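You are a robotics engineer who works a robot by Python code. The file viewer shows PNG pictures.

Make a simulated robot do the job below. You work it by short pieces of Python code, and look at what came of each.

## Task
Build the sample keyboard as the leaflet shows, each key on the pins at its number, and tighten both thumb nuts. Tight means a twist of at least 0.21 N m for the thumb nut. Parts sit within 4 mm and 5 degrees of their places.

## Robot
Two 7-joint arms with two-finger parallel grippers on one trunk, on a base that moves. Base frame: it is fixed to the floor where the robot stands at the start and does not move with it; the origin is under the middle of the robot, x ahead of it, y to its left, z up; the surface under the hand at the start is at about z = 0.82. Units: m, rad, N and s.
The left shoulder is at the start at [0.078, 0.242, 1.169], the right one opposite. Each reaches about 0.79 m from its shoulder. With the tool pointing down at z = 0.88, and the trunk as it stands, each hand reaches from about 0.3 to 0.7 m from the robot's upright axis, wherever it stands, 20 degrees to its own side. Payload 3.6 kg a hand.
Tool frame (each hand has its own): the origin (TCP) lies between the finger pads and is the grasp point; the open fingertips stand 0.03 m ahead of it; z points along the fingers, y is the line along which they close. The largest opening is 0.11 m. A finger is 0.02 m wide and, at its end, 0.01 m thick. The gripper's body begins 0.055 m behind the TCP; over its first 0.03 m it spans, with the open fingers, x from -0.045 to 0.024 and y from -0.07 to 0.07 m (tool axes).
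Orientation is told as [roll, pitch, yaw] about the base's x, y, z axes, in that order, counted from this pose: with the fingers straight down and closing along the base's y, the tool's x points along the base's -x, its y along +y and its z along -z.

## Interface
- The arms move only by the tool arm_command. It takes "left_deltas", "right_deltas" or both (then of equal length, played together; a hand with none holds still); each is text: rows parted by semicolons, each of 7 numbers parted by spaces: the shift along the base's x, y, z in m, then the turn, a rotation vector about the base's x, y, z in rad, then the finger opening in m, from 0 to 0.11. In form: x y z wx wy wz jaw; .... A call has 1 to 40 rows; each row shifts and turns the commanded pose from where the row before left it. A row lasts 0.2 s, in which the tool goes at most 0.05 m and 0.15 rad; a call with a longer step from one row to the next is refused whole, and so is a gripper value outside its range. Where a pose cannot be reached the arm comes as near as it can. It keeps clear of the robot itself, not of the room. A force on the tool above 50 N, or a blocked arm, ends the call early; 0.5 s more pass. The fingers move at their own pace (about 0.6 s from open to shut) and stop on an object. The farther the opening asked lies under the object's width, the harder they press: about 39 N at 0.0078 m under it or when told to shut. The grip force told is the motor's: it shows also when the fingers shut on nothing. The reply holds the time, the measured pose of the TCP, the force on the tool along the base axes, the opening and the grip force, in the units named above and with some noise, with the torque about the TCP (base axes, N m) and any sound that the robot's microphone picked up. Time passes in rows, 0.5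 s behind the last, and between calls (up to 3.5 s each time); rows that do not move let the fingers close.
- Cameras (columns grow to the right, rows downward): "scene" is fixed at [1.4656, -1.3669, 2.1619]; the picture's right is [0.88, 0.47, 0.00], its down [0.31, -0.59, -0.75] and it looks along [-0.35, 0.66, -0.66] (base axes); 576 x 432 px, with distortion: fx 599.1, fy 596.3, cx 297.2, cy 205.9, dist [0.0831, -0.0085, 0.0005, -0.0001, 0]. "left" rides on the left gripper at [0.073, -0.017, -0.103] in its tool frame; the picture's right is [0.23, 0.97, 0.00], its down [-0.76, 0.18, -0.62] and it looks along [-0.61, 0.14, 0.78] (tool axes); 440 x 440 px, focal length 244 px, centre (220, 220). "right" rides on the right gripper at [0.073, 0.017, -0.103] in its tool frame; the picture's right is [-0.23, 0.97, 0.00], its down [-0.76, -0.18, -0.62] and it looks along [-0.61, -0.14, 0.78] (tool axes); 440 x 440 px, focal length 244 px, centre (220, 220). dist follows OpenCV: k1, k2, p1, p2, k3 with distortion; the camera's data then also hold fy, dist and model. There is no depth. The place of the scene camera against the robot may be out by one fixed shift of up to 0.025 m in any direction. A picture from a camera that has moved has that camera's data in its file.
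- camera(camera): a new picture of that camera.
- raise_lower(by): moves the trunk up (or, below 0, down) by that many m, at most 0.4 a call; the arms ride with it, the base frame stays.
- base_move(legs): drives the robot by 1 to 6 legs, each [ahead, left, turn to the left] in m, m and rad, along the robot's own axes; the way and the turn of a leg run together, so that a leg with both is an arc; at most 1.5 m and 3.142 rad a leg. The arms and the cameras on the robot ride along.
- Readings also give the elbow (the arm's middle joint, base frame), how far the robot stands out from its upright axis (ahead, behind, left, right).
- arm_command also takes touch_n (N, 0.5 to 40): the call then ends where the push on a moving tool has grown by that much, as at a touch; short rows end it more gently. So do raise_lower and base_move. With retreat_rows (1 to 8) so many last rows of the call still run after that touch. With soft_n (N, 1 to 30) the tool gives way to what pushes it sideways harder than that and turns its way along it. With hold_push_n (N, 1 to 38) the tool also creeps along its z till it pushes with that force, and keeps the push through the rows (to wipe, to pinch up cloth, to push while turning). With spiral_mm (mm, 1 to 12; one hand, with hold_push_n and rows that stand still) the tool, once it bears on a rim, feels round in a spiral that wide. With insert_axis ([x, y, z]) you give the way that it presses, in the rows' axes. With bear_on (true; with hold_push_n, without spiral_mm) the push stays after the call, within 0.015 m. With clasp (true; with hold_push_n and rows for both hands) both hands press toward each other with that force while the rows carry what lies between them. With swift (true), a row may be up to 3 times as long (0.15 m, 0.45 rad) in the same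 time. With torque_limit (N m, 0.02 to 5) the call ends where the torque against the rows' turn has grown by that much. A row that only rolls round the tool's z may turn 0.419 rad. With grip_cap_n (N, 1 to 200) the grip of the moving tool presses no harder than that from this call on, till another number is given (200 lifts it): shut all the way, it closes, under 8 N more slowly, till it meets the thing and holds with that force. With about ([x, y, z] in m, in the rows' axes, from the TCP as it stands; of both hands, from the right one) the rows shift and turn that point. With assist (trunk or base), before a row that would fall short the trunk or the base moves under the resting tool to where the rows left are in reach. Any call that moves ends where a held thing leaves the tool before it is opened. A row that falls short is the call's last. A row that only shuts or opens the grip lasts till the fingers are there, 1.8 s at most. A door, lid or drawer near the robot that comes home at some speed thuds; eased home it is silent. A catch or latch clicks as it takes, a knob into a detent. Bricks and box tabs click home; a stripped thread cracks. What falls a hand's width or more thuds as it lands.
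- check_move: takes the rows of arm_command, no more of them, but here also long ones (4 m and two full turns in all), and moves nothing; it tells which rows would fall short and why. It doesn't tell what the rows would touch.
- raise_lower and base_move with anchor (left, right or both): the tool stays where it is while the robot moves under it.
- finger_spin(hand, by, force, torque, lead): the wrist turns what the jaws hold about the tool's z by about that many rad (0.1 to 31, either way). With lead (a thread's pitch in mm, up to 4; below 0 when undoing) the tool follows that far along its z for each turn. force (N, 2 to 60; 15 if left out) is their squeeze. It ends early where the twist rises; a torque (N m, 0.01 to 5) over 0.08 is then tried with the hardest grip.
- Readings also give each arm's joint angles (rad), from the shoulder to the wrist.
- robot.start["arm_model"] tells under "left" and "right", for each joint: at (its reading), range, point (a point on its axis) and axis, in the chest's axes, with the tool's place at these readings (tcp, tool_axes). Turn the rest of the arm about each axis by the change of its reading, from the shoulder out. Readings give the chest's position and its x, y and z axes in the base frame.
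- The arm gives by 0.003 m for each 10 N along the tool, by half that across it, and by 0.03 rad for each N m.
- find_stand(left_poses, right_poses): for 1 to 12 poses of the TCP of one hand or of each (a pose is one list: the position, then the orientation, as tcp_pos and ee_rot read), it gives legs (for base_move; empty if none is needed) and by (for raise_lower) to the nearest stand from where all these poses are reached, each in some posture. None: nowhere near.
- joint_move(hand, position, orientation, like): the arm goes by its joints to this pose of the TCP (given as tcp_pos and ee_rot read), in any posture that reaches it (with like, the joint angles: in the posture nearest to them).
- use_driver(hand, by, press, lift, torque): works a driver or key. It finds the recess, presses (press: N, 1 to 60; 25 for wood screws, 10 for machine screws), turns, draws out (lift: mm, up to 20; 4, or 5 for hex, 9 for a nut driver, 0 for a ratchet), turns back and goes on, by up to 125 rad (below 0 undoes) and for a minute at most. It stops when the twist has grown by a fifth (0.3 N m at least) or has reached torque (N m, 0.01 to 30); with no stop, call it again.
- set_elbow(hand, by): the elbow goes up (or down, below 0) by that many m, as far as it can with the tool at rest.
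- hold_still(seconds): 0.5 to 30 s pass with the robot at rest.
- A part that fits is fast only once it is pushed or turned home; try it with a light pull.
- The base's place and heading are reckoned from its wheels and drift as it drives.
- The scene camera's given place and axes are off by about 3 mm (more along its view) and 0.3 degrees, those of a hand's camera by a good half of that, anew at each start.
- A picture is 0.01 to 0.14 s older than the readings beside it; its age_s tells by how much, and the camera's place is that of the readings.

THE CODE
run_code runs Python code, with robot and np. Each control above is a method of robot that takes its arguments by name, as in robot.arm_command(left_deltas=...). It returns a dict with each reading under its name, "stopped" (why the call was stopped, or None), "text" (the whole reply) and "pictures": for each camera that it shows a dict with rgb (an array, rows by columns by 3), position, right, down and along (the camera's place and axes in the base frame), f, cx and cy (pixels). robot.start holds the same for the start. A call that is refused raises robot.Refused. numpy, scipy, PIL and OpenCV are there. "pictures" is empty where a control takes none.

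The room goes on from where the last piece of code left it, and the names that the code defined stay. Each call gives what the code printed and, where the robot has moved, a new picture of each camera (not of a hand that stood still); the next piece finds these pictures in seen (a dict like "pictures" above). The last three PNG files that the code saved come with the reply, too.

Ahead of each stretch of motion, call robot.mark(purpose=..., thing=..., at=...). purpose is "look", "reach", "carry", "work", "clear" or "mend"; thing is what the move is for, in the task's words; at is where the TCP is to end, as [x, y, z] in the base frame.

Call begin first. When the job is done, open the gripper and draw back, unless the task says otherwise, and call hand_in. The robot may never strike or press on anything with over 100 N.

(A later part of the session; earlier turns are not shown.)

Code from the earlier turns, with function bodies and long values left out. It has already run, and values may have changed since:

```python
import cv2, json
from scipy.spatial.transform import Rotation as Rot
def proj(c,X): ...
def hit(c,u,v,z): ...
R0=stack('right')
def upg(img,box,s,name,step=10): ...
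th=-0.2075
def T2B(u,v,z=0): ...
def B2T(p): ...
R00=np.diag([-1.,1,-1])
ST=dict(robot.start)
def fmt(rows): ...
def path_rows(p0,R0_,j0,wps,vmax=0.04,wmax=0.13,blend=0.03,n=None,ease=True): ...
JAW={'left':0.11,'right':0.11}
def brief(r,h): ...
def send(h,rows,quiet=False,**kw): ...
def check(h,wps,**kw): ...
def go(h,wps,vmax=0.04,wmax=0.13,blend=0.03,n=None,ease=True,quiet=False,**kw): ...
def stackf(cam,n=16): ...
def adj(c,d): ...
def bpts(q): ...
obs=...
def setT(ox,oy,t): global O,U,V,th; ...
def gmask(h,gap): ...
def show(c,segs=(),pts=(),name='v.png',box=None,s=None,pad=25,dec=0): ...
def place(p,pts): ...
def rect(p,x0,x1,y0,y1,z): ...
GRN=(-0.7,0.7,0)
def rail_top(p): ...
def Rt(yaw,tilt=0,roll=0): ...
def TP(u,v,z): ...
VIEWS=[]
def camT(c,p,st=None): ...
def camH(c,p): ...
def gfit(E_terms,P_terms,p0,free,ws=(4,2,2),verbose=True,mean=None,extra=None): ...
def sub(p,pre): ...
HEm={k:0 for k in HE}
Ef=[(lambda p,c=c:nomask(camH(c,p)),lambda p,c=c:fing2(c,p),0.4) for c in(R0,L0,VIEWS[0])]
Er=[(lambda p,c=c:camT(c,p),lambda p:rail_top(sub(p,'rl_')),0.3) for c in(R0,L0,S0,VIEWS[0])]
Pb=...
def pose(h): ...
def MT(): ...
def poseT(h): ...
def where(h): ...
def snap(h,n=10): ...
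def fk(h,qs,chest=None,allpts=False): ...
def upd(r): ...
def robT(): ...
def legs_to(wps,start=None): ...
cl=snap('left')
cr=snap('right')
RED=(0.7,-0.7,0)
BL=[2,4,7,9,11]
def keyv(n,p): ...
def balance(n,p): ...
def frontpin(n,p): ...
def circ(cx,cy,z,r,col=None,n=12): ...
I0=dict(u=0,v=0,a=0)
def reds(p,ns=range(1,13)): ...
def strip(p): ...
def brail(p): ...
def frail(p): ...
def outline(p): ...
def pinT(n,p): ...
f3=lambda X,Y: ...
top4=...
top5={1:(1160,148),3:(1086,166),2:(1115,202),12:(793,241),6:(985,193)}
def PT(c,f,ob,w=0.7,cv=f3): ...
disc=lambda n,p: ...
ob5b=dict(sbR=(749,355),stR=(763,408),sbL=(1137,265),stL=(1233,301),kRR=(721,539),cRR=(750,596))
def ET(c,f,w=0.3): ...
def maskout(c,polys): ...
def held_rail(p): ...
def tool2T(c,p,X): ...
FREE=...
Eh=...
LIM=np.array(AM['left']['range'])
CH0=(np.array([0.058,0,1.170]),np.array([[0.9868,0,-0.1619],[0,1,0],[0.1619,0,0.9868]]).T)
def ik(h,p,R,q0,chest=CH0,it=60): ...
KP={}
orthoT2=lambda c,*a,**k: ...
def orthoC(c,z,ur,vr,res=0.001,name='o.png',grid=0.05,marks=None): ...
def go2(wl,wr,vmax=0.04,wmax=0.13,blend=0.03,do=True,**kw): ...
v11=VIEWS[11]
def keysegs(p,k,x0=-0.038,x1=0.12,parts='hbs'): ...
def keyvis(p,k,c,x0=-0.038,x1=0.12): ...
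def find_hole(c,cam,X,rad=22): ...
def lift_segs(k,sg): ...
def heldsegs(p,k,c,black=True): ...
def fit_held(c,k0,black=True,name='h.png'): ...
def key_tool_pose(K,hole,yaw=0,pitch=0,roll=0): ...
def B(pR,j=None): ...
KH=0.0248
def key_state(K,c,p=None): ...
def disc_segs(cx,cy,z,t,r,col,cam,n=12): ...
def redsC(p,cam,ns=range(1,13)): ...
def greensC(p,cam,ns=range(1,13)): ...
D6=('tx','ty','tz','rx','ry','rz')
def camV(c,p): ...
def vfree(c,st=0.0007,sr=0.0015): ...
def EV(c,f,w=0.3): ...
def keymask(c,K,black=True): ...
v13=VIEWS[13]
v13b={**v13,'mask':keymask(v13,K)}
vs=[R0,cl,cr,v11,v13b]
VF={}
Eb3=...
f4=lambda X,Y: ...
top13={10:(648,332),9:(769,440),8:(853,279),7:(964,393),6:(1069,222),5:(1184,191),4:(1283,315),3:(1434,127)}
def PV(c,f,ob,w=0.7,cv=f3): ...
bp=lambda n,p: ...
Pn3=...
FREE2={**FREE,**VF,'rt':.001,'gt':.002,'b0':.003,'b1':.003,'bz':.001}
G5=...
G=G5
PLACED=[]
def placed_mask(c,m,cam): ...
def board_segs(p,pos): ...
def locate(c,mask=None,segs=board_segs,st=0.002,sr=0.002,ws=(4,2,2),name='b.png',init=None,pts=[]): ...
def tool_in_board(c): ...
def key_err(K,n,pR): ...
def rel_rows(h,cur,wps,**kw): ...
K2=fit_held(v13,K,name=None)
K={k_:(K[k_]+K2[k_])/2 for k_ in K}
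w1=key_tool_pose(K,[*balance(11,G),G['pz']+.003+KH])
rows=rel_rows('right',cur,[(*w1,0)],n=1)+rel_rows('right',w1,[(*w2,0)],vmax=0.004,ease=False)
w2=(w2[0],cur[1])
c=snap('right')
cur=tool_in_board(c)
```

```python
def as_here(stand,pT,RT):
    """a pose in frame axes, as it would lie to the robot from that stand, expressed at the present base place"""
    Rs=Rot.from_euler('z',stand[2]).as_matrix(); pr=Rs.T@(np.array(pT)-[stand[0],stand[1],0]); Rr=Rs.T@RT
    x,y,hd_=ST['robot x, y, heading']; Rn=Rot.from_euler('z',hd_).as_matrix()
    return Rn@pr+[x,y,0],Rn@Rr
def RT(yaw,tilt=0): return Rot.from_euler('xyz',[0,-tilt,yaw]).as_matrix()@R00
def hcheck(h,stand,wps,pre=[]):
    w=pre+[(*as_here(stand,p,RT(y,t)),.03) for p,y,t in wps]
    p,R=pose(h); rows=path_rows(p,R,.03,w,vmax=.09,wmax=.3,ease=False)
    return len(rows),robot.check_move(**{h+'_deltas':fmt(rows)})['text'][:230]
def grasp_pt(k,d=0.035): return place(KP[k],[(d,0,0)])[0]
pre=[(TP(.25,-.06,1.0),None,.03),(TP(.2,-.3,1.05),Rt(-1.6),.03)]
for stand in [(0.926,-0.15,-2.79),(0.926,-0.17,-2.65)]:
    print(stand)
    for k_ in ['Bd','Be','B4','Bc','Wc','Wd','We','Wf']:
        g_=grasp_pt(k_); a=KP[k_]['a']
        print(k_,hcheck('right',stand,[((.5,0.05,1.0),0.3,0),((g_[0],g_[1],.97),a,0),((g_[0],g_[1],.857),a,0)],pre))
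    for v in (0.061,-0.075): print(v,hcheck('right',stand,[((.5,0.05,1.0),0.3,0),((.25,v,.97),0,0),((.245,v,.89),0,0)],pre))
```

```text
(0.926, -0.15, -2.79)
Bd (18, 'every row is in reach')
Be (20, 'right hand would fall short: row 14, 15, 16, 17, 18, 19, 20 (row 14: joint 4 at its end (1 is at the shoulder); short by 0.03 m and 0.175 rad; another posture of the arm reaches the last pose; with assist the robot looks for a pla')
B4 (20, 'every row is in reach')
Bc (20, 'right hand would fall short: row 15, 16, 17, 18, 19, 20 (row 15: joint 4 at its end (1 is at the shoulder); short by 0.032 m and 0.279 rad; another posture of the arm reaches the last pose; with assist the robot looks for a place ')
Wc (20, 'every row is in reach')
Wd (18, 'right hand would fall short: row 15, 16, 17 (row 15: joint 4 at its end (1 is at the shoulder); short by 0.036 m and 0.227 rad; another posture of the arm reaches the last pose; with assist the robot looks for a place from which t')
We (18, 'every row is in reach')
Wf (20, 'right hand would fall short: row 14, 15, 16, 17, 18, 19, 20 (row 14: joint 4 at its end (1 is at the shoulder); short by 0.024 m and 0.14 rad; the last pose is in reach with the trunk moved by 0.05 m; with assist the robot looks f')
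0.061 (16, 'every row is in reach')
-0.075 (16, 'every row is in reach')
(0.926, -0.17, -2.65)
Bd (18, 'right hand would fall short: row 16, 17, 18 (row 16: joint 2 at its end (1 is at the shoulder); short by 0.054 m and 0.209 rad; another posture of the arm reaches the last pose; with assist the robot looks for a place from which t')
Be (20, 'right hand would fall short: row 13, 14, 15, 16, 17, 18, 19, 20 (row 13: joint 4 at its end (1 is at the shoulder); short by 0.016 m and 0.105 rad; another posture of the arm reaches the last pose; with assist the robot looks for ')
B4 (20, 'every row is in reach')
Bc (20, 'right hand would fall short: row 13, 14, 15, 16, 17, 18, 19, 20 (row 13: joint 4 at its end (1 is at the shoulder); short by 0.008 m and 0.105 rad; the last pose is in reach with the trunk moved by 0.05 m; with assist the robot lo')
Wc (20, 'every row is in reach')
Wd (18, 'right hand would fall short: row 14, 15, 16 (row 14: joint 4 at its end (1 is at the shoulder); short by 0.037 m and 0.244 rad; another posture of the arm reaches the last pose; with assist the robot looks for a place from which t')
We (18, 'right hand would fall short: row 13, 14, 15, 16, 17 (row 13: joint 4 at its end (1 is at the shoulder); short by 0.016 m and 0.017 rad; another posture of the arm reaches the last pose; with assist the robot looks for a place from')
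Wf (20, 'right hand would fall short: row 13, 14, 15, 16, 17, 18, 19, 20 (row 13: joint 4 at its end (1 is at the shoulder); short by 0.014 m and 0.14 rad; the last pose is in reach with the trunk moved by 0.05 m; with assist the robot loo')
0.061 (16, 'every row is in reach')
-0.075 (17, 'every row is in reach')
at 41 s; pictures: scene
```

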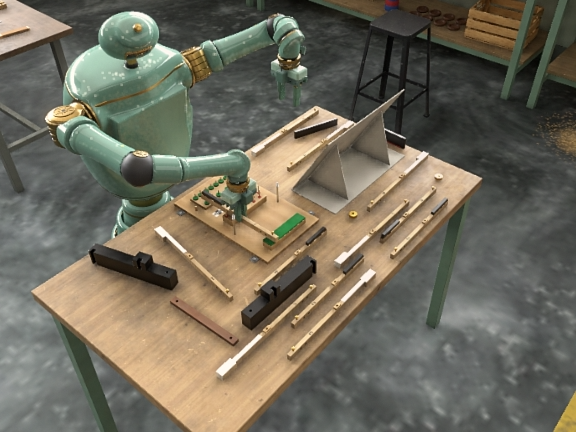

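```python
q_=np.array(ST['right_joint angles']); print(q_,ST['chest position'],ST['chest axes'])
for q4 in (0.04,0.3,0.6,1,2.2,2.5):
    qq=q_.copy(); qq[3]=q4; _,_,pts,_=fk('right',qq,CH0,True); print(q4,np.linalg.norm(pts[5]-pts[1]).round(3),end='; ')
def postures(h,p,R,dz=0,n=24,seed=None):
    ch=(CH0[0]+[0,0,dz],CH0[1]); out=[]; rg=np.random.default_rng(1)
    for i in range(n):
        q0=np.array(seed if seed is not None else q_)+rg.normal(size=7)*[.5,.5,.5,.3,.6,.3,1.5]; q0=np.clip(q0,LIM[:,0]+.1,LIM[:,1]-.1)
        qq,e=ik(h,p,R,q0,ch,40)
        if e<1e-3 and np.sign(qq[5])==np.sign((seed if seed is not None else q_)[5]): out.append(qq)
    return out,ch
def rel(stand,pT,R):
    Rs=Rot.from_euler('z',stand[2]).as_matrix(); return Rs.T@(np.array(pT)-[stand[0],stand[1],0]),Rs.T@R
print()
for stand,dz in [((0.926,-0.15,-2.79),0.1),((0.926,-0.13,-2.87),0.07)]:
    print(stand,dz)
    for nm,p,a in [(k_,[*grasp_pt(k_)[:2],z],KP[k_]['a']) for k_ in ['Bd','Be','B4','Bc','Wc','Wd','We','Wf'] for z in(.857,.92)]+[('pl',[.252,.061,.895],0),('pl',[.24,-.075,.905],0)]:
        o,ch=postures('right',*rel(stand,p,RT(a)),dz,10)
        if not o: print(nm,p[2],'none'); continue
        mg=[np.minimum(x-LIM[:,0],LIM[:,1]-x).min() for x in o]; b=o[int(np.argmax(mg))]; el=fk('right',b,ch,True)[2][3]
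        print(nm,p[2],len(o),'margin %.2f'%max(mg),b.round(2),'elbow',(Rot.from_euler('z',stand[2]).apply(el)+[stand[0],stand[1],0]).round(2))
```

```text
[ 1.782  0.096 -1.904  1.449 -1.916  1.489 -2.241] [0.2388, -0.1522, 1.1709] [[0.9651, -0.2053, -0.1626], [0.208, 0.9781, -0.0002], [0.1591, -0.0336, 0.9867]]
0.04 0.601; 0.3 0.602; 0.6 0.59; 1 0.555; 2.2 0.325; 2.5 0.246; 
(0.926, -0.15, -2.79) 0.1
Bd 0.857 8 margin 0.60 [ 0.65  1.89 -1.82  1.92 -1.85  0.3  -1.17] elbow [0.7  0.35 1.33]
Bd 0.92 8 margin 0.46 [ 0.31  2.08 -1.54  2.05 -1.43  0.2  -1.45] elbow [0.69 0.33 1.39]
Be 0.857 none
code29:21: RuntimeWarning: divide by zero encountered in scalar divide
  q_=np.clip(q_+dq*min(1,0.3/np.abs(dq).max()),LIM[:,0]+.02,LIM[:,1]-.02)
Be 0.92 none
B4 0.857 none
B4 0.92 none
Bc 0.857 6 margin 0.17 [ 1.61  0.47 -2.4   2.29 -2.66  1.22 -2.61] elbow [0.46 0.07 1.21]
Bc 0.92 1 margin 0.07 [ 1.92  0.36 -2.5   2.45 -2.48  1.06 -2.41] elbow [0.46 0.03 1.3 ]
Wc 0.857 none
Wc 0.92 none
Wd 0.857 7 margin 0.31 [ 0.63  1.74 -1.56  2.21 -2.49  0.76 -0.57] elbow [0.67 0.35 1.29]
Wd 0.92 6 margin 0.16 [ 1.42  1.98 -2.04  2.36 -2.38  1.13 -1.02] elbow [0.76 0.36 1.29]
We 0.857 10 margin 0.51 [ 1.49  0.11 -2.05  1.72 -2.29  1.33  0.15] elbow [ 0.49 -0.05  1.18]
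We 0.92 9 margin 0.54 [ 1.62  0.14 -1.98  1.85 -2.21  1.42  0.15] elbow [ 0.47 -0.04  1.22]
Wf 0.857 7 margin 0.25 [ 1.53  0.16 -2.3   2.21 -2.62  1.33 -2.45] elbow [ 0.48 -0.03  1.19]
Wf 0.92 2 margin 0.15 [ 1.93 -0.04 -2.39  2.36 -2.36  1.02 -2.12] elbow [ 0.49 -0.09  1.31]
pl 0.895 4 margin 0.66 [ 1.54  0.83 -1.91  1.04 -1.79  1.29  0.19] elbow [0.49 0.17 1.21]
pl 0.905 4 margin 0.73 [ 1.53  0.51 -1.84  0.84 -1.86  1.4   0.29] elbow [0.46 0.07 1.2 ]
(0.926, -0.13, -2.87) 0.07
Bd 0.857 9 margin 0.46 [ 0.74  1.93 -1.69  2.06 -2.    0.57 -1.18] elbow [0.75 0.39 1.31]
Bd 0.92 9 margin 0.34 [ 0.96  2.13 -1.69  2.18 -1.91  0.81 -1.43] elbow [0.81 0.38 1.33]
Be 0.857 none
Be 0.92 none
B4 0.857 none
B4 0.92 none
Bc 0.857 7 margin 0.25 [ 1.7   0.35 -2.32  2.27 -2.48  1.22 -2.68] elbow [0.48 0.08 1.21]
Bc 0.92 2 margin 0.12 [ 2.05  0.22 -2.41  2.4  -2.22  0.98 -2.49] elbow [0.48 0.05 1.31]
Wc 0.857 none
Wc 0.92 none
Wd 0.857 6 margin 0.21 [ 1.34  1.71 -2.03  2.3  -2.47  1.09 -0.8 ] elbow [0.72 0.39 1.23]
Wd 0.92 none
We 0.857 10 margin 0.39 [ 1.5  -0.01 -1.95  1.63 -2.25  1.44  0.01] elbow [ 0.5  -0.03  1.15]
We 0.92 10 margin 0.41 [ 1.66  0.01 -1.91  1.74 -2.13  1.48  0.03] elbow [ 0.49 -0.03  1.21]
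Wf 0.857 7 margin 0.34 [ 1.55  0.1  -2.16  2.18 -2.5   1.42 -2.61] elbow [0.49 0.01 1.17]
Wf 0.92 5 margin 0.21 [ 2.09 -0.16 -2.31  2.3  -2.08  0.87 -2.22] elbow [ 0.52 -0.06  1.33]
pl 0.895 4 margin 0.68 [ 1.59  0.68 -1.89  0.98 -1.83  1.39  0.17] elbow [0.49 0.18 1.19]
pl 0.905 4 margin 0.63 [ 1.57  0.3  -1.82  0.66 -1.86  1.5   0.2 ] elbow [0.48 0.06 1.18]
at 41 s; pictures: none, as the robot has not moved
```

```python
import re
def hcheck(h,stand,wps,pre=[],dz=0):
    w=pre+[(*as_here(stand,np.array(p)-[0,0,dz],RT(y,t)),.03) for p,y,t in wps]
    p,R=pose(h); rows=path_rows(p,R,.03,w,vmax=.09,wmax=.3,ease=False,blend=0.001)
    t=robot.check_move(**{h+'_deltas':fmt(rows)})['text']
    return 'ok' if 'every row' in t else '%d rows: '%len(rows)+t.split('short: ')[1][:140]
for stand,dz in [((0.926,-0.15,-2.79),0.08),((0.926,-0.15,-2.79),0.12),((0.926,-0.13,-2.87),0.08),((0.926,-0.2,-2.82),0.08)]:
    print(stand,dz)
    for k_ in ['Bd','Be','B4','Bc','Wc','Wd','We','Wf']:
        g_=grasp_pt(k_); a=KP[k_]['a']; toward=np.array([.4,0])-g_[:2]; toward/=np.linalg.norm(toward)
        print(' ',k_,hcheck('right',stand,[((.35,0.0,.98),0.0,0),((g_[0]-.03,g_[1],.93),a,0),((g_[0],g_[1],.89),a,0),((g_[0],g_[1],.857),a,0),((g_[0],g_[1],.92),a,0),((.4,0,.98),a*.3,0),((.252,.061 if k_[0]=='B' else -.075,.97),0,0),((.25,.061 if k_[0]=='B' else -.075,.895),0,0)],pre,dz))
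```

```text
(0.926, -0.15, -2.79) 0.08
  Bd ok
  Be ok
  B4 ok
  Bc 26 rows: row 19 (row 19: joint 5, 7 at its end (1 is at the shoulder); short by 0.012 m and 0.017 rad; another posture of the arm reaches the last po
  Wc ok
  Wd ok
  We ok
  Wf 27 rows: row 19, 20, 21 (row 19: joint 5, 7 at its end (1 is at the shoulder); short by 0.023 m and 0.07 rad; another posture of the arm reaches the 
(0.926, -0.15, -2.79) 0.12
  Bd ok
  Be ok
  B4 ok
  Bc 26 rows: row 19 (row 19: joint 5, 7 at its end (1 is at the shoulder); short by 0.031 m and 0.017 rad; another posture of the arm reaches the last po
  Wc ok
  Wd ok
  We ok
  Wf 27 rows: row 19, 20, 21 (row 19: joint 5, 7 at its end (1 is at the shoulder); short by 0.033 m and 0.105 rad; another posture of the arm reaches the
(0.926, -0.13, -2.87) 0.08
  Bd ok
  Be ok
  B4 ok
  Bc ok
  Wc ok
  Wd ok
  We ok
  Wf 26 rows: row 19 (row 19: joint 5, 7 at its end (1 is at the shoulder); short by 0.052 m and 0.0 rad; another posture of the arm reaches the last pose
(0.926, -0.2, -2.82) 0.08
  Bd ok
  Be ok
  B4 ok
  Bc 26 rows: row 19, 20 (row 19: joint 5, 7 at its end (1 is at the shoulder); short by 0.008 m and 0.0 rad; another posture of the arm reaches the last 
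  Wc ok
  Wd ok
  We ok
  Wf 27 rows: row 19, 20, 21 (row 19: joint 4, 5, 7 at its end (1 is at the shoulder); short by 0.026 m and 0.07 rad; another posture of the arm reaches t
at 41 s; pictures: scene
```

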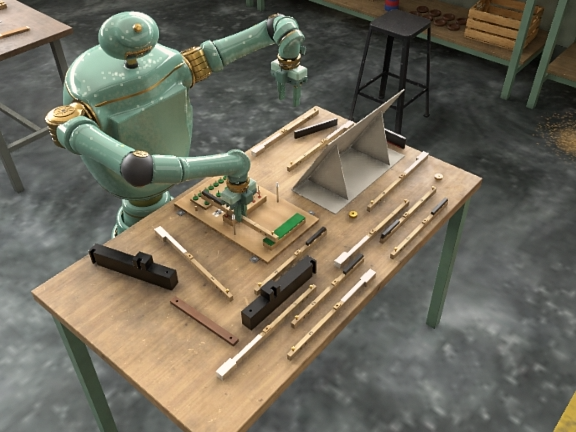

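```python
robot.mark(purpose='clear',thing='black key 11',at=TP(.19,-.32,1.08).tolist())
send('right',[[0,0,0,0,0,0,0.02],[0,0,0,0,0,0,0.02]])
c=snap('right'); upg(c['rgb'],(120,0,300,200),4,'a.png')
p,_=poseT('right')
wp=[(TP(p[0],p[1],.95),None,.02),(TP(.23,-.12,1.02),Rt(-.3),.025),(TP(.19,-.32,1.08),Rt(-1.8),.03)]
if 'every row' in check('right',wp)['text']: go('right',wp)
PLACED.append(11)
def placed_segs(n,p=None):
    p=p or G; b=balance(n,p); k=dict(u=b[0],v=b[1],a=0); z0=p['rz_']
    return rect(k,-.011,.011,-.0055,.0055,z0+KH)+rect(k,-.133 if n in BL else -.174,.188 if n in BL else .205,-.0057,.0057,z0+.02)+(rect(k,-.131,-.042,-.005,.005,z0+.032) if n in BL else [])
sc=stackf('scene',8); sc['stand']=0
show(camT(sc,G),placed_segs(11),name='b.png',s=10,pad=12)
```

```text
right t 41.6 pos [0.6606, -0.2273, 0.8964] rot [-0.004, -0.004, -0.209] F [-0.3, -0.3, -0.4] T [0.0, -0.03, 0.01] gap 0.0201 grip 0.1 stopped: None
    right joints allow a turn about the tool's z of: [5.585, -0.698] | stops so far: 1, the hardest at 63 N
view 16
17 rows: every row is in reach
right t 45.6 pos [0.544, -0.4664, 1.0816] rot [0.001, 0.005, -2.015] F [0.5, -0.3, -0.4] T [-0.01, 0.02, -0.02] gap 0.03 grip 0.0 stopped: None
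    right joints allow a turn about the tool's z of: [4.363, -2.094] | stops so far: 1, the hardest at 63 N
at 46 s; pictures: scene, right, a.png, b.png
```

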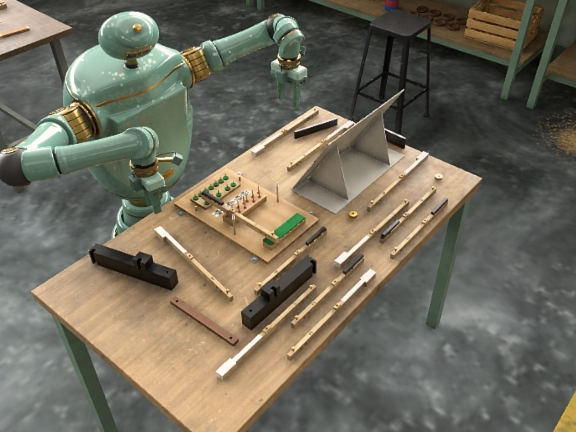

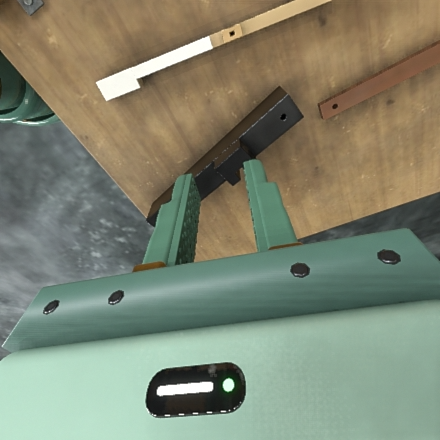

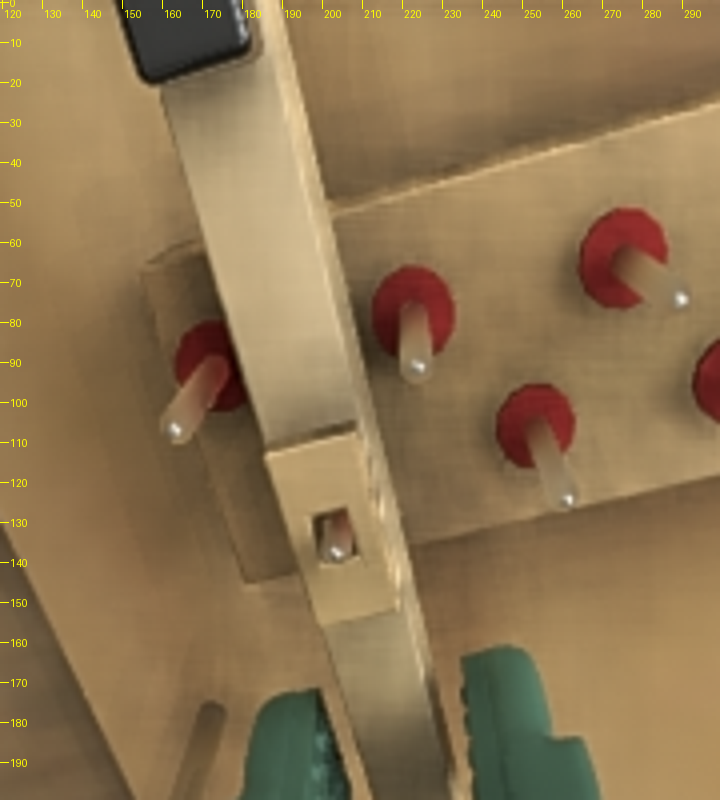

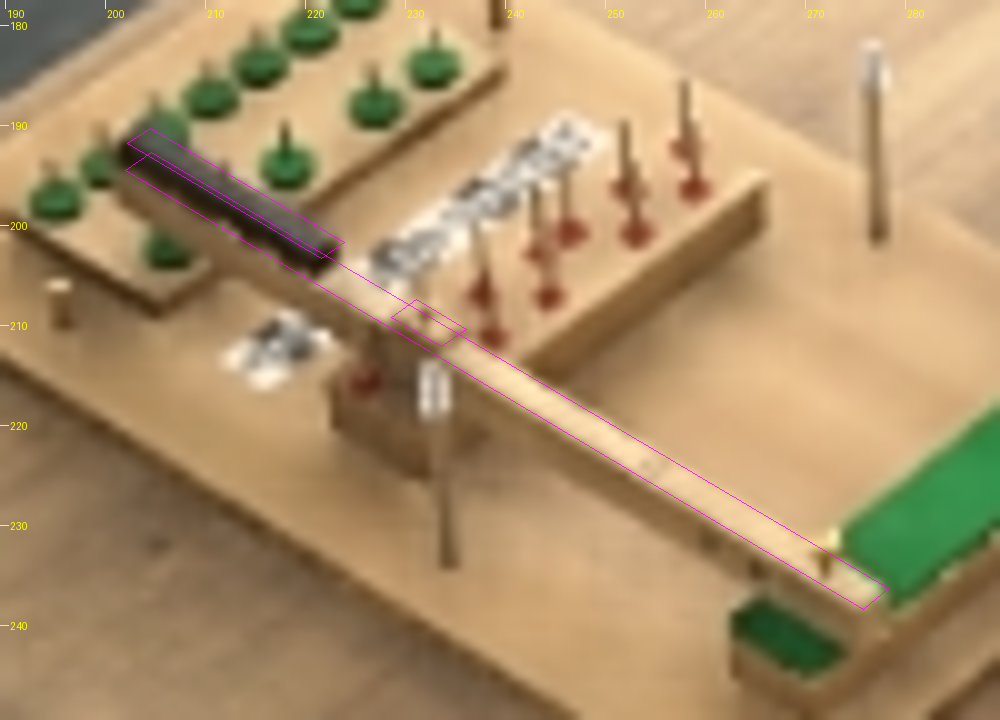

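```python
vC1=snap('right'); vLf=snap('left')
print(ST['right_elbow'],ST['left_elbow'],ST['stands out'])
g_=grasp_pt('Bd'); robot.mark(purpose='reach',thing='black keys on the far side',at=TP(g_[0],g_[1],.857).tolist())
r=upd(robot.raise_lower(by=0.08)); print(r['stopped'],r['chest position'],r['chest axes'],r['right_tcp_pos'],r['left_tcp_pos'])
lg=legs_to([(-0.425,0.67,0),(-0.025,1.07,-np.pi/2),(0.722,1.07,-np.pi/2),(1.122,0.67,-np.pi),(1.03,-0.09,-2.87)]); print(np.round(lg,3))
r=upd(robot.base_move(legs=lg)); brief(r,'right'); print(robT().round(4))
STAND=2; G.update(ox2=G['ox1'],oy2=G['oy1'],th2=G['th1'])
cl=snap('left'); cr=snap('right')
def allkeys(): return [s for k_,k in KP.items() if k_!='B11' for s in rect(k,-.133 if k_[0]=='B' else -.174,.188 if k_[0]=='B' else .205,-.0057,.0057,.839)+rect(k,-.011,.011,-.0055,.0055,.844)]
show(camT(cr,G),allkeys()+outline(G),name='a.png',box=(0,0,440,290),s=3); show(camT(cl,G),allkeys()+outline(G),name='b.png',box=(0,0,440,290),s=3)
```

```text
view 17
view 18
[0.3331, -0.6672, 1.2532] [0.5032, 0.3131, 1.2454] [0.483, 0.328, 0.577, 0.551]
None [0.2165, -0.1482, 1.2507] [[0.9735, -0.2071, -0.0971], [0.208, 0.9781, -0.0001], [0.095, -0.0202, 0.9953]] [0.5445, -0.466, 1.1602] [0.6658, 0.0926, 1.2304]
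[[-0.192  0.749 -0.003]
 [-0.     0.628 -1.571]
 [ 0.     0.747  0.   ]
 [-0.     0.628 -1.571]
 [ 0.195  0.743  0.272]]
right t 68.8 pos [0.9658, -0.1914, 1.1608] rot [0.001, 0.004, 1.324] F [0.5, -0.7, 0.0] T [0.01, -0.01, -0.04] gap 0.03 grip 0.0 stopped: None
    stops so far: 1, the hardest at 63 N | cut short: leg 2, 4
[ 1.0057 -0.1205  3.3397]
view 19
view 20
at 69 s; pictures: scene, right, left, a.png, b.png
```

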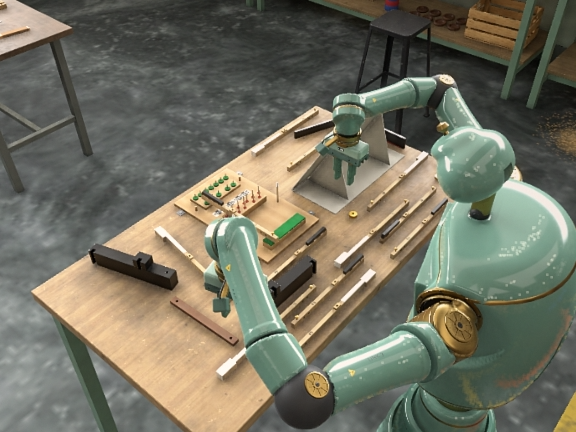

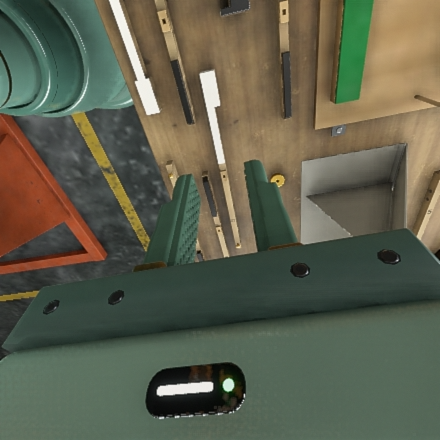

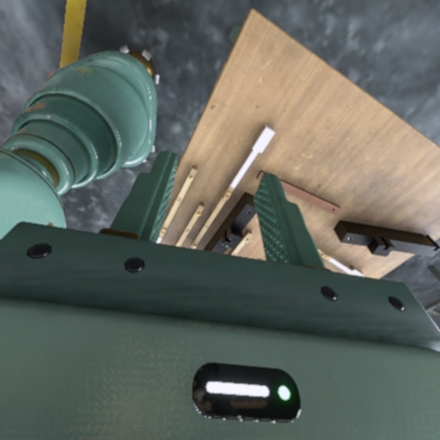

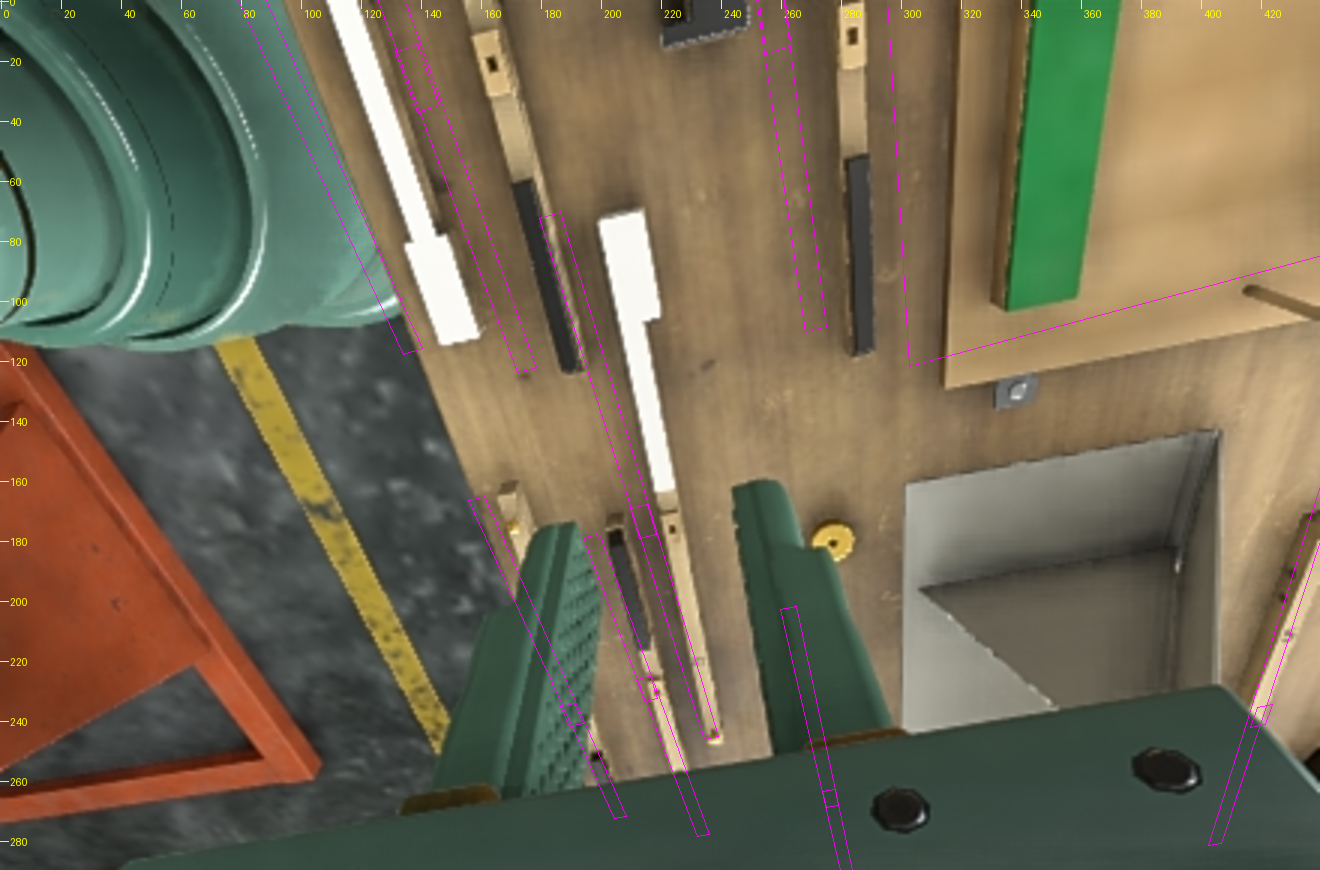

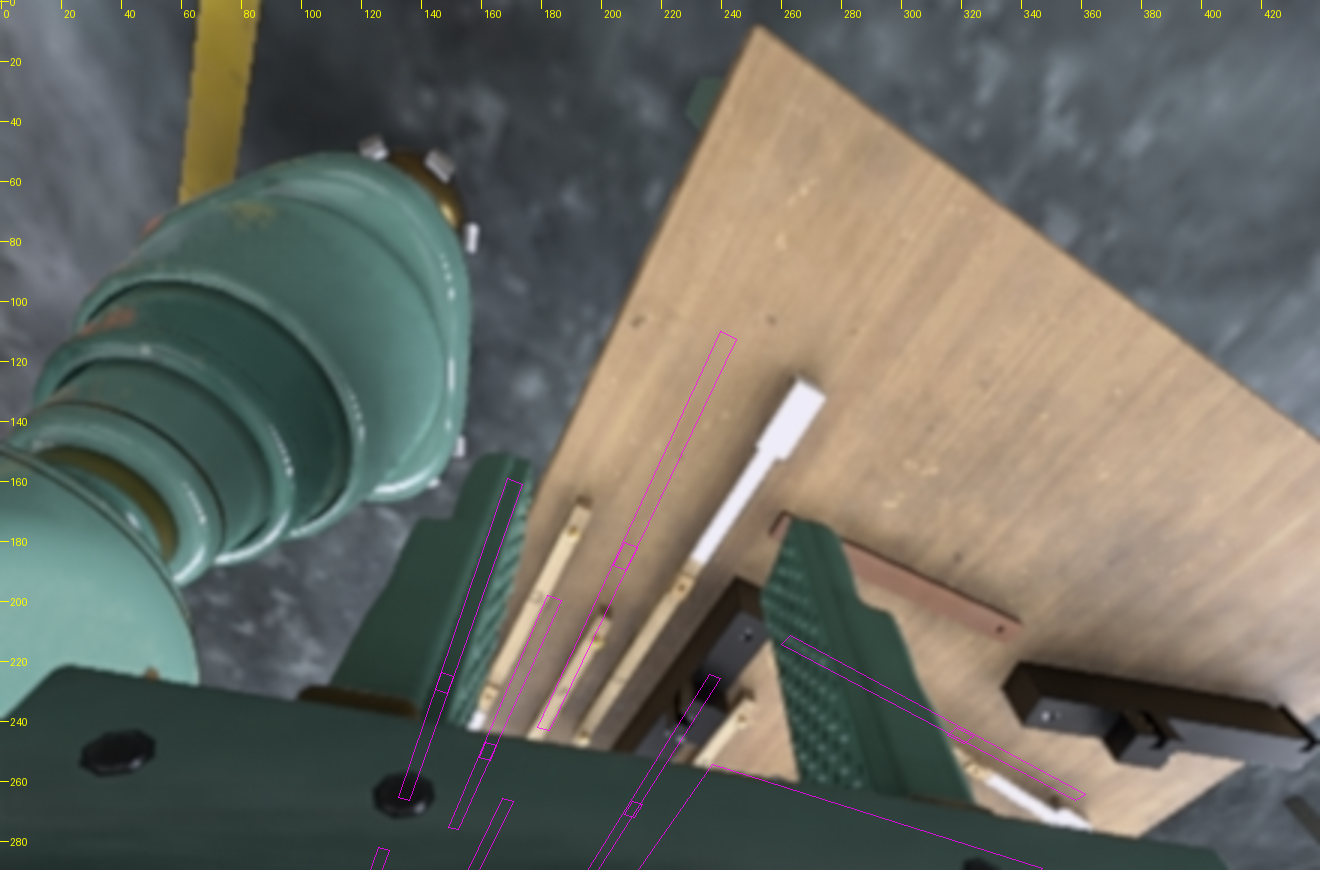

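```python
kh=lambda n,p: bpts(p)[n] if n in bpts(p) else [KP[n]['u'],KP[n]['v'],.8438]
Ps=[PT(cr,kh,dict(cRL=(946,388),kRL=(1017,391),sbL=(1250,290),B4=(852,36)),1),PT(cr,kh,dict(Bc=(492,64),Wd=(672,529)),0.3),PT(cl,kh,dict(We=(681,582)),0.2)]
G=gfit([],Ps,G,dict(ox2=.2,oy2=.2,th2=.2)); setT(G['ox2'],G['oy2'],G['th2'])
def robT():
    x,y,hd_=ST['robot x, y, heading']; return np.array([*B2T([x,y,0])[:2],(hd_-th+np.pi)%(2*np.pi)-np.pi])
print('robot',robT().round(3))
cam=camT(cr,G); show(cam,allkeys()+outline(G),name='a.png',box=(0,0,440,290),s=3)
for z in(0,.1,.3): print(z,[hit(cam,*f3(*q_),z)[:2].round(2) for q_ in((320,770),(30,345),(0,810))])
print('yellow',hit(cam,*f3(235,345),0).round(2),hit(cam,*f3(440,740),0).round(2))
print(ST['chest position'],ST['stands out'])
```

```text
ox2 409.60±0.30, oy2 -58.58±0.78, th2 -285.51±1.82
  n/med: [(8, 0.19), (4, 0.42), (2, 1.26)]
robot [ 1.043 -0.093 -2.87 ]
0 [array([1.65, 1.12]), array([1.64, 0.09]), array([2.54, 1.09])]
0.1 [array([1.56, 1.02]), array([1.55, 0.08]), array([2.39, 1.  ])]
0.3 [array([1.39, 0.84]), array([1.38, 0.06]), array([2.07, 0.82])]
yellow [1.31 0.15 0.  ] [1.32 1.07 0.  ]
[1.3502, -0.4397, 1.252] [0.483, 0.297, 0.57, 0.541]
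at 69 s; pictures: a.png
```

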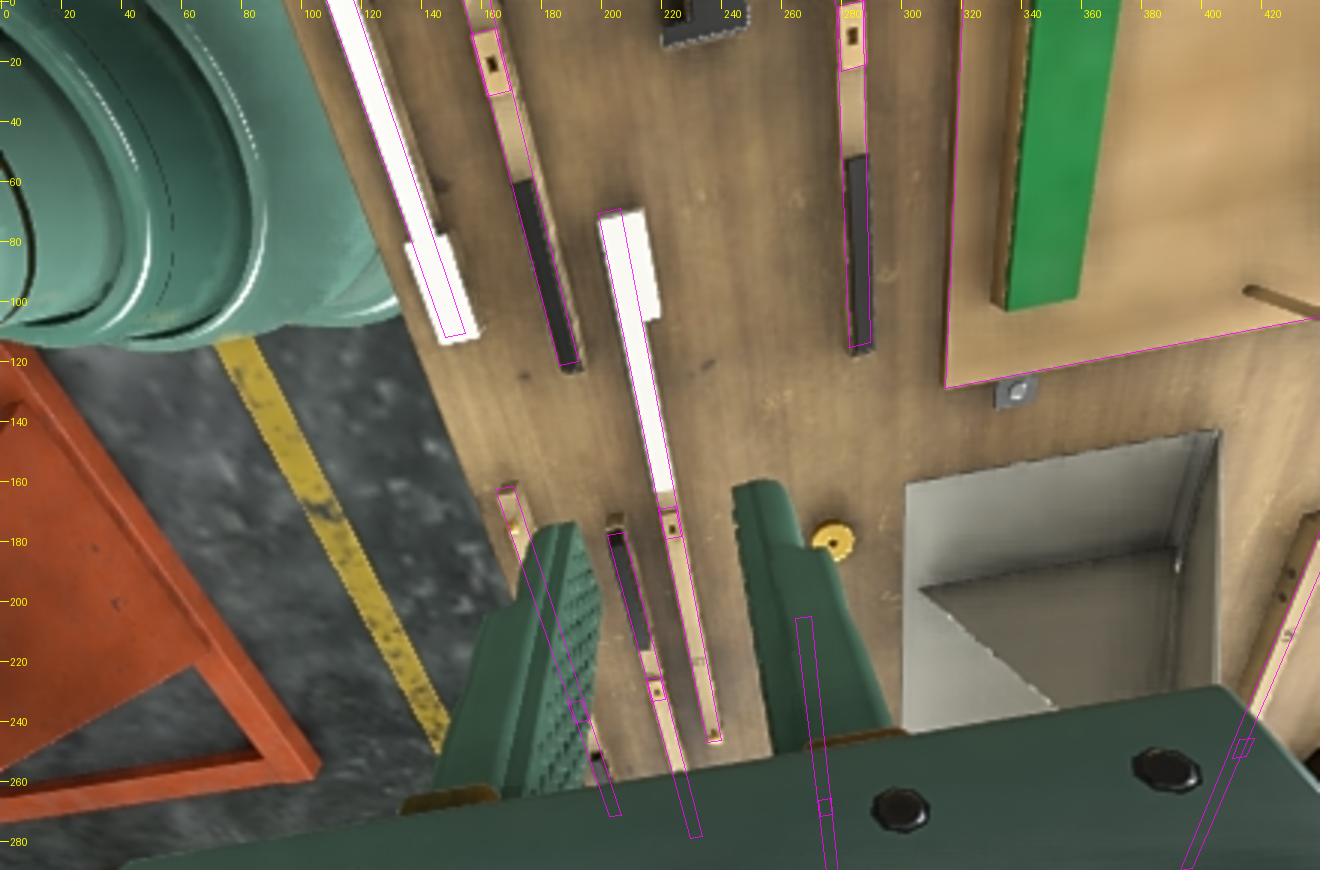

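```python
for stand in [(0.905,-0.13,-2.87),(0.905,-0.15,-2.82)]:
    print(stand)
    for k_ in ['Bd','Be','B4','Bc','Wc','Wd','We','Wf']:
        g_=grasp_pt(k_); a=KP[k_]['a']
        print(' ',k_,hcheck('right',stand,[((.35,0.0,.98),0.0,0),((g_[0]-.03,g_[1],.93),a,0),((g_[0],g_[1],.89),a,0),((g_[0],g_[1],.857),a,0),((g_[0],g_[1],.90),a,0),((.4,0,.98),a*.3,0),((.252,.061 if k_[0]=='B' else -.075,.97),0,0),((.24,.061 if k_[0]=='B' else -.075,.895),0,0)]))
```

```text
(0.905, -0.13, -2.87)
  Bd ok
  Be ok
  B4 ok
  Bc ok
  Wc ok
  Wd ok
  We ok
  Wf 19 rows: row 12 (row 12: joint 5, 7 at its end (1 is at the shoulder); short by 0.049 m and 0.017 rad; another posture of the arm reaches the last po
(0.905, -0.15, -2.82)
  Bd ok
  Be ok
  B4 ok
  Bc 19 rows: row 12 (row 12: joint 5, 7 at its end (1 is at the shoulder); short by 0.008 m and 0.0 rad; another posture of the arm reaches the last pose
  Wc ok
  Wd ok
  We ok
  Wf 19 rows: row 11, 12, 13 (row 11: joint 5, 7 at its end (1 is at the shoulder); short by 0.005 m and 0.017 rad; another posture of the arm reaches the
at 69 s; pictures: scene
```

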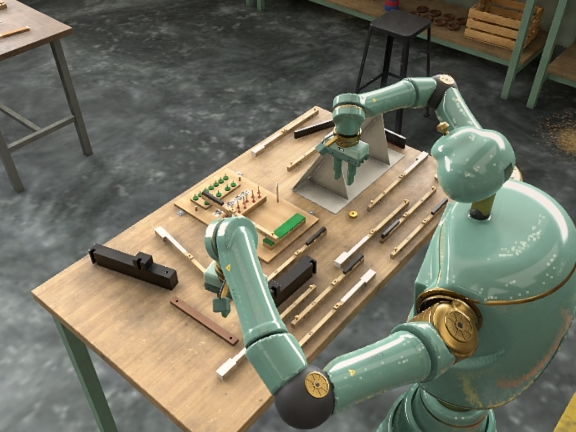

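```python
lg=legs_to([(0.908,-0.13,-2.87)]); print(np.round(lg,3))
r=upd(robot.base_move(legs=lg)); brief(r,'right'); print(robT().round(4))
def newstand():
    global STAND
    STAND+=1
    for k in('ox','oy','th'): G[k+str(STAND)]=G[k+str(STAND-1)]
def useT(): setT(G['ox%d'%STAND],G['oy%d'%STAND],G['th%d'%STAND])
newstand(); cr=snap('right'); cl=snap('left')
G['rl_z2']=.8555
def seatrail(p): return rail_top(dict(u=.379,v=0,a=0,w=p['rl_w'],l=p['rl_l'],z=p['rl_z2']))
show(camT(cr,G),allkeys()+outline(G)+seatrail(G)+reds(G)+brail(G)+strip(G),name='a.png',box=(0,0,440,290),s=3)
```

```text
[[ 0.14  -0.001 -0.   ]]
right t 71.1 pos [0.8229, -0.1871, 1.1617] rot [0.001, 0.003, 1.323] F [0.3, 0.1, -0.6] T [-0.03, 0.02, 0.0] gap 0.03 grip 0.1 stopped: None
    stops so far: 1, the hardest at 63 N
[ 0.9042 -0.1271 -2.8697]
view 21
view 22
at 71 s; pictures: scene, right, left, a.png
```

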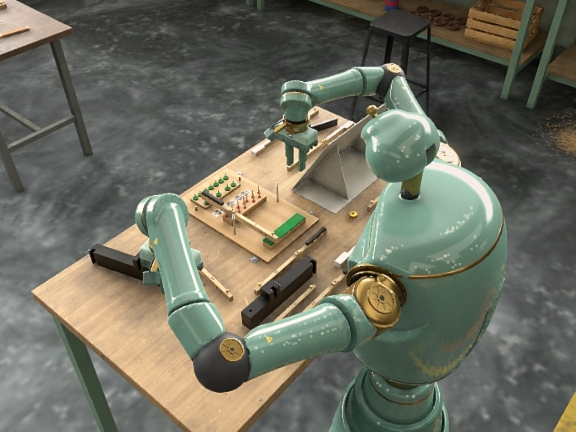

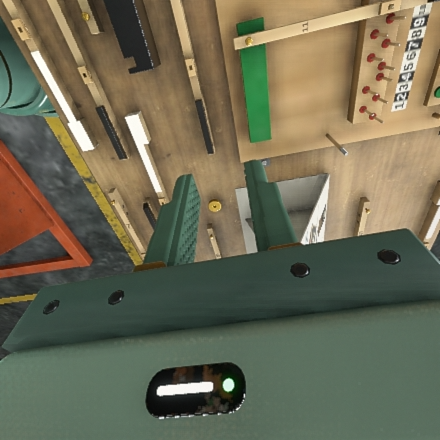

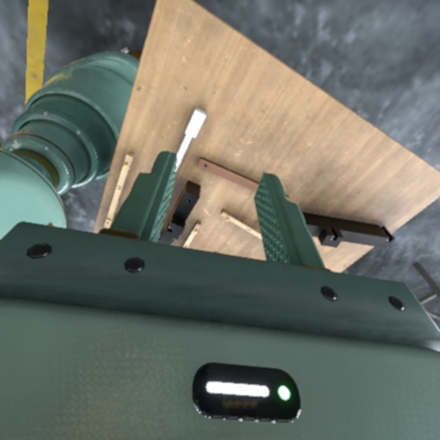

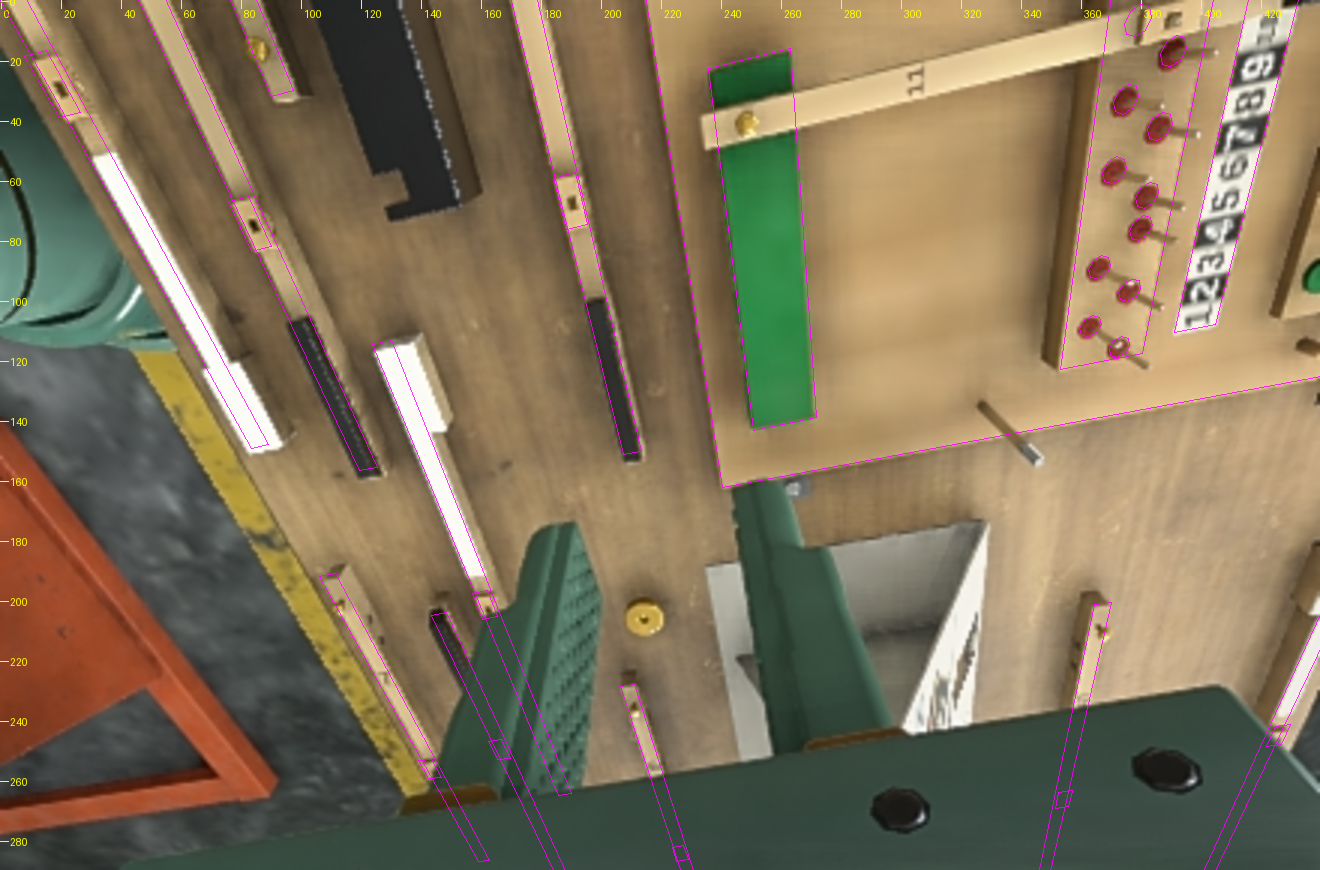

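```python
def restand(views,segs,ws=(4,2,2)):
    global G
    s=str(STAND); terms=[]
    for c in views:
        cb={**c,'mask':placed_mask(c,c['mask'].copy(),camT(c,G))}; pos=camT(c,G)['position']; terms.append((lambda p,cb=cb:camT(cb,p),lambda p,pos=pos:segs(p,pos),0.3))
    G=gfit(terms,[],G,{'ox'+s:.02,'oy'+s:.02,'th'+s:.02},ws=ws); useT(); print('robot',robT().round(4))
restand([cr],lambda p,pos:redsC(p,pos,range(1,10))+outline(p)[1:3]+strip(p)+seatrail(p))
def box_pts(x,y,z,n=3): return np.array([(a,b,c) for a in np.linspace(*x,n) for b in np.linspace(*y,n) for c in np.linspace(*z,n)])
def hand_pts(h,gap):
    s=1 if h=='right' else -1
    return np.vstack([box_pts((-.01,.01),(-gap/2-.01,gap/2+.01),(.008,.03),2),box_pts((-.011,.011),(-gap/2-.022,gap/2+.022),(-.055,.005),3),box_pts((-.045,.024),(-.07,.07),(-.10,-.055)),box_pts((.024,.095),(s*.017-.025,s*.017+.025),(-.13,-.085)),box_pts((-.05,.05),(-.05,.05),(-.23,-.11))])
def sd_box(P,k,x,y,z):
    c,s=np.cos(k['a']),np.sin(k['a']); d=P[:,:2]-[k['u'],k['v']]; L=np.stack([d@[c,s],d@[-s,c],P[:,2]],1)
    q_=np.abs(L-[np.mean(x),np.mean(y),np.mean(z)])-np.array([np.ptp(x),np.ptp(y),np.ptp(z)])/2
    return np.linalg.norm(np.maximum(q_,0),axis=1)+np.minimum(q_.max(1),0)
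def sd_leaf(P):
    tri_=np.array([(0.245,0.818),(0.447,0.818),(0.402,1.085)],np.float32)*1000
    d=-np.array([cv2.pointPolygonTest(tri_,(float(p[0]*1000),float(p[2]*1000)),True) for p in P])/1000; e=np.maximum(0.185-P[:,1],P[:,1]-0.61)
    return np.where((d>0)&(e>0),np.hypot(d,e),np.maximum(d,e))
OBS={'C2':(dict(u=.538,v=-.19,a=0),(-.02,.02),(-.15,.15),(.82,.90)),'C1':(dict(u=.135,v=-.405,a=.31),(-.15,.15),(-.022,.022),(.82,.90)),'studL':(I0,(.257,.263),(.099,.105),(.82,.915)),'studR':(I0,(.257,.263),(-.105,-.099),(.82,.915)),'pins':(I0,(.19,.225),(-.08,.08),(.82,.887))}
def clearance(h,rows,held=None,skip=()):
    p,R=poseT(h); best={}; rb=robT(); tc=rb[:2]+0.03*np.array([np.cos(rb[2]),np.sin(rb[2])])
    for i,r in enumerate(rows):
        p=p+MT()@np.array(r[:3]); R=Rot.from_rotvec(MT()@np.array(r[3:6])).as_matrix()@R
        for nm,L in (('hand',hand_pts(h,max(r[6],.012))),('held',held)):
            if L is None: continue
            P=p+L@R.T; ds={'leaf':sd_leaf(P).min(),**{k:sd_box(P,*o).min() for k,o in OBS.items() if k not in skip}}
            if nm=='held': ds['torso']=(np.linalg.norm(P[:,:2]-tc,axis=1)-np.interp(P[:,2]-(ST['chest position'][2]-1.17),[.8,.95],[.11,.19])).min()
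            for k,d in ds.items():
                if d<best.get((nm,k),(9,))[0]: best[(nm,k)]=(d,i+1)
    print('clear(mm,row):',{f'{a}-{b}':(round(d*1000),i) for (a,b),(d,i) in best.items() if d<0.05}); return min(d for d,i in best.values())
def arm_clear(h):
    _,_,pts,_=fk(h,ST[h+'_joint angles'],None,True); P=np.array([B2T(a+(b-a)*t) for a,b in((pts[1],pts[3]),(pts[3],pts[5])) for t in np.linspace(0,1,12)])
    print('elbow',B2T(pts[3]).round(2),'arm axis to leaflet',sd_leaf(P).min().round(3),'q',ST[h+'_joint angles'])
def key_pts(K,black): return np.array([s[0] for s in lift_segs(K,[(q_,q_) for q_ in [(x,y,z) for x in np.linspace(-.135 if black else -.175,.19 if black else .207,20) for y in(-.007,.007) for z in(.008,-KH)]])])
def move(h,wps,held=None,minclear=0.004,skip=(),dry=False,vmax=0.04,wmax=0.14,blend=0.025,**kw):
    p,R=pose(h); rows=path_rows(p,R,JAW[h],wps,vmax,wmax,blend)
    t=robot.check_move(**{h+'_deltas':fmt(rows[:40])})['text']; print(len(rows),'rows:',t[:250]); d=clearance(h,rows,held,skip)
    if dry or 'every row' not in t or d<minclear: print('NOT MOVED'); return None
    r=send(h,rows,**kw); arm_clear(h); return r
def fit_key(c,k0,name='k.png',rad=28):
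    cam=camT(c,G); u,v,sc=find_hole(c,cam,[k0['u'],k0['v'],G['kbz']],rad); X=hit(cam,u,v,G['kbz'])
    p={**G,'k_u':X[0],'k_v':X[1],'k_a':k0['a'],'dz':0.}
    def sg(p): return [(s[0]+[0,0,p['dz']],s[1]+[0,0,p['dz']]) for s in keyvis(p,sub(p,'k_'),c,k0.get('x0',-.038))]
    p=gfit([(lambda p:cam,sg,0.4)],[],p,dict(k_u=.005,k_v=.005,k_a=.05,dz=.001),ws=(3,2,2)); k=sub(p,'k_')
    print('key moved by',((np.array([k['u']-k0['u'],k['v']-k0['v']]))*1000).round(1),round(k['a']-k0['a'],3))
    show(cam,sg(p),name=name,box=(130,0,310,270),s=4); return k
name='Bd'; k=KP[name]; gp=grasp_pt(name)
robot.mark(purpose='reach',thing='black key',at=TP(gp[0],gp[1],.857).tolist())
r=move('right',[(TP(.55,.1,1.08),Rt(1.6),.03),(TP(gp[0]-.01,gp[1]-.02,.95),Rt(k['a']),.028),(TP(gp[0],gp[1],.888),None,.028)])
if r: where('right'); c=snap('right'); kk=fit_key(c,k)
```

```text
ox3 410.19±0.13, oy3 -56.76±0.35, th3 -288.29±1.30
  n/med: [(439, 0.14)]
robot [ 0.9045 -0.1265 -2.8669]
14 rows: right hand would fall short: row 6, 7, 8 (row 6: joint 4 at its end (1 is at the shoulder); short by 0.03 m and 0.0 rad; another posture of the arm reaches the last pose; with assist the robot looks for a place from which the rows are in reach)
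clear(mm,row): {}
NOT MOVED
at 71 s; pictures: scene
```

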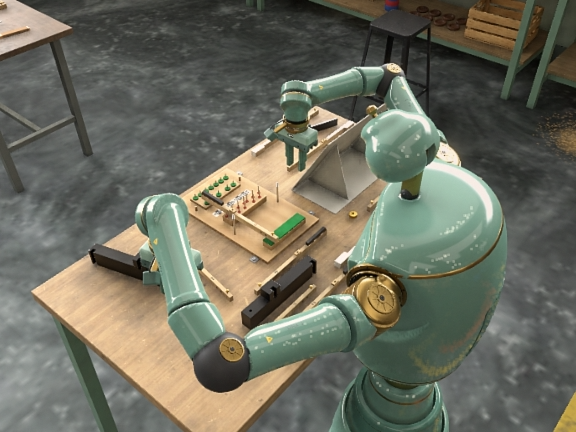

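```python
r=move('right',[(TP(.52,.1,1.05),Rt(1.6),.03),(TP(.57,.27,.95),Rt(k['a']),.028),(TP(gp[0],gp[1],.905),None,.028),(TP(gp[0],gp[1],.888),None,.028)])
if r: where('right'); c=snap('right'); kk=fit_key(c,k)
```

```text
14 rows: every row is in reach
clear(mm,row): {}
right t 74.3 pos [1.1109, 0.0959, 0.8886] rot [0.004, -0.001, 1.293] F [0.2, 0.0, 0.1] T [0.04, 0.0, 0.01] gap 0.0292 grip 0.1 stopped: None
    right joints allow a turn about the tool's z of: [5.236, -1.571] | stops so far: 1, the hardest at 63 N
elbow [0.87 0.39 1.23] arm axis to leaflet 0.223 q [1.644, 2.183, -2.178, 2.129, -2.264, 1.22, -1.607]
right T pos [628.9 344.5 890.1] rpy [   1.9   -1.6 1578.5]
view 23
k_u 627.38±0.10, k_v 311.04±0.22, k_a 1575.18±1.26, dz -0.03±0.78
  n/med: [(146, 0.18)]
key moved by [-2.   1.6] 0.004
at 74 s; pictures: scene, right, k.png
```

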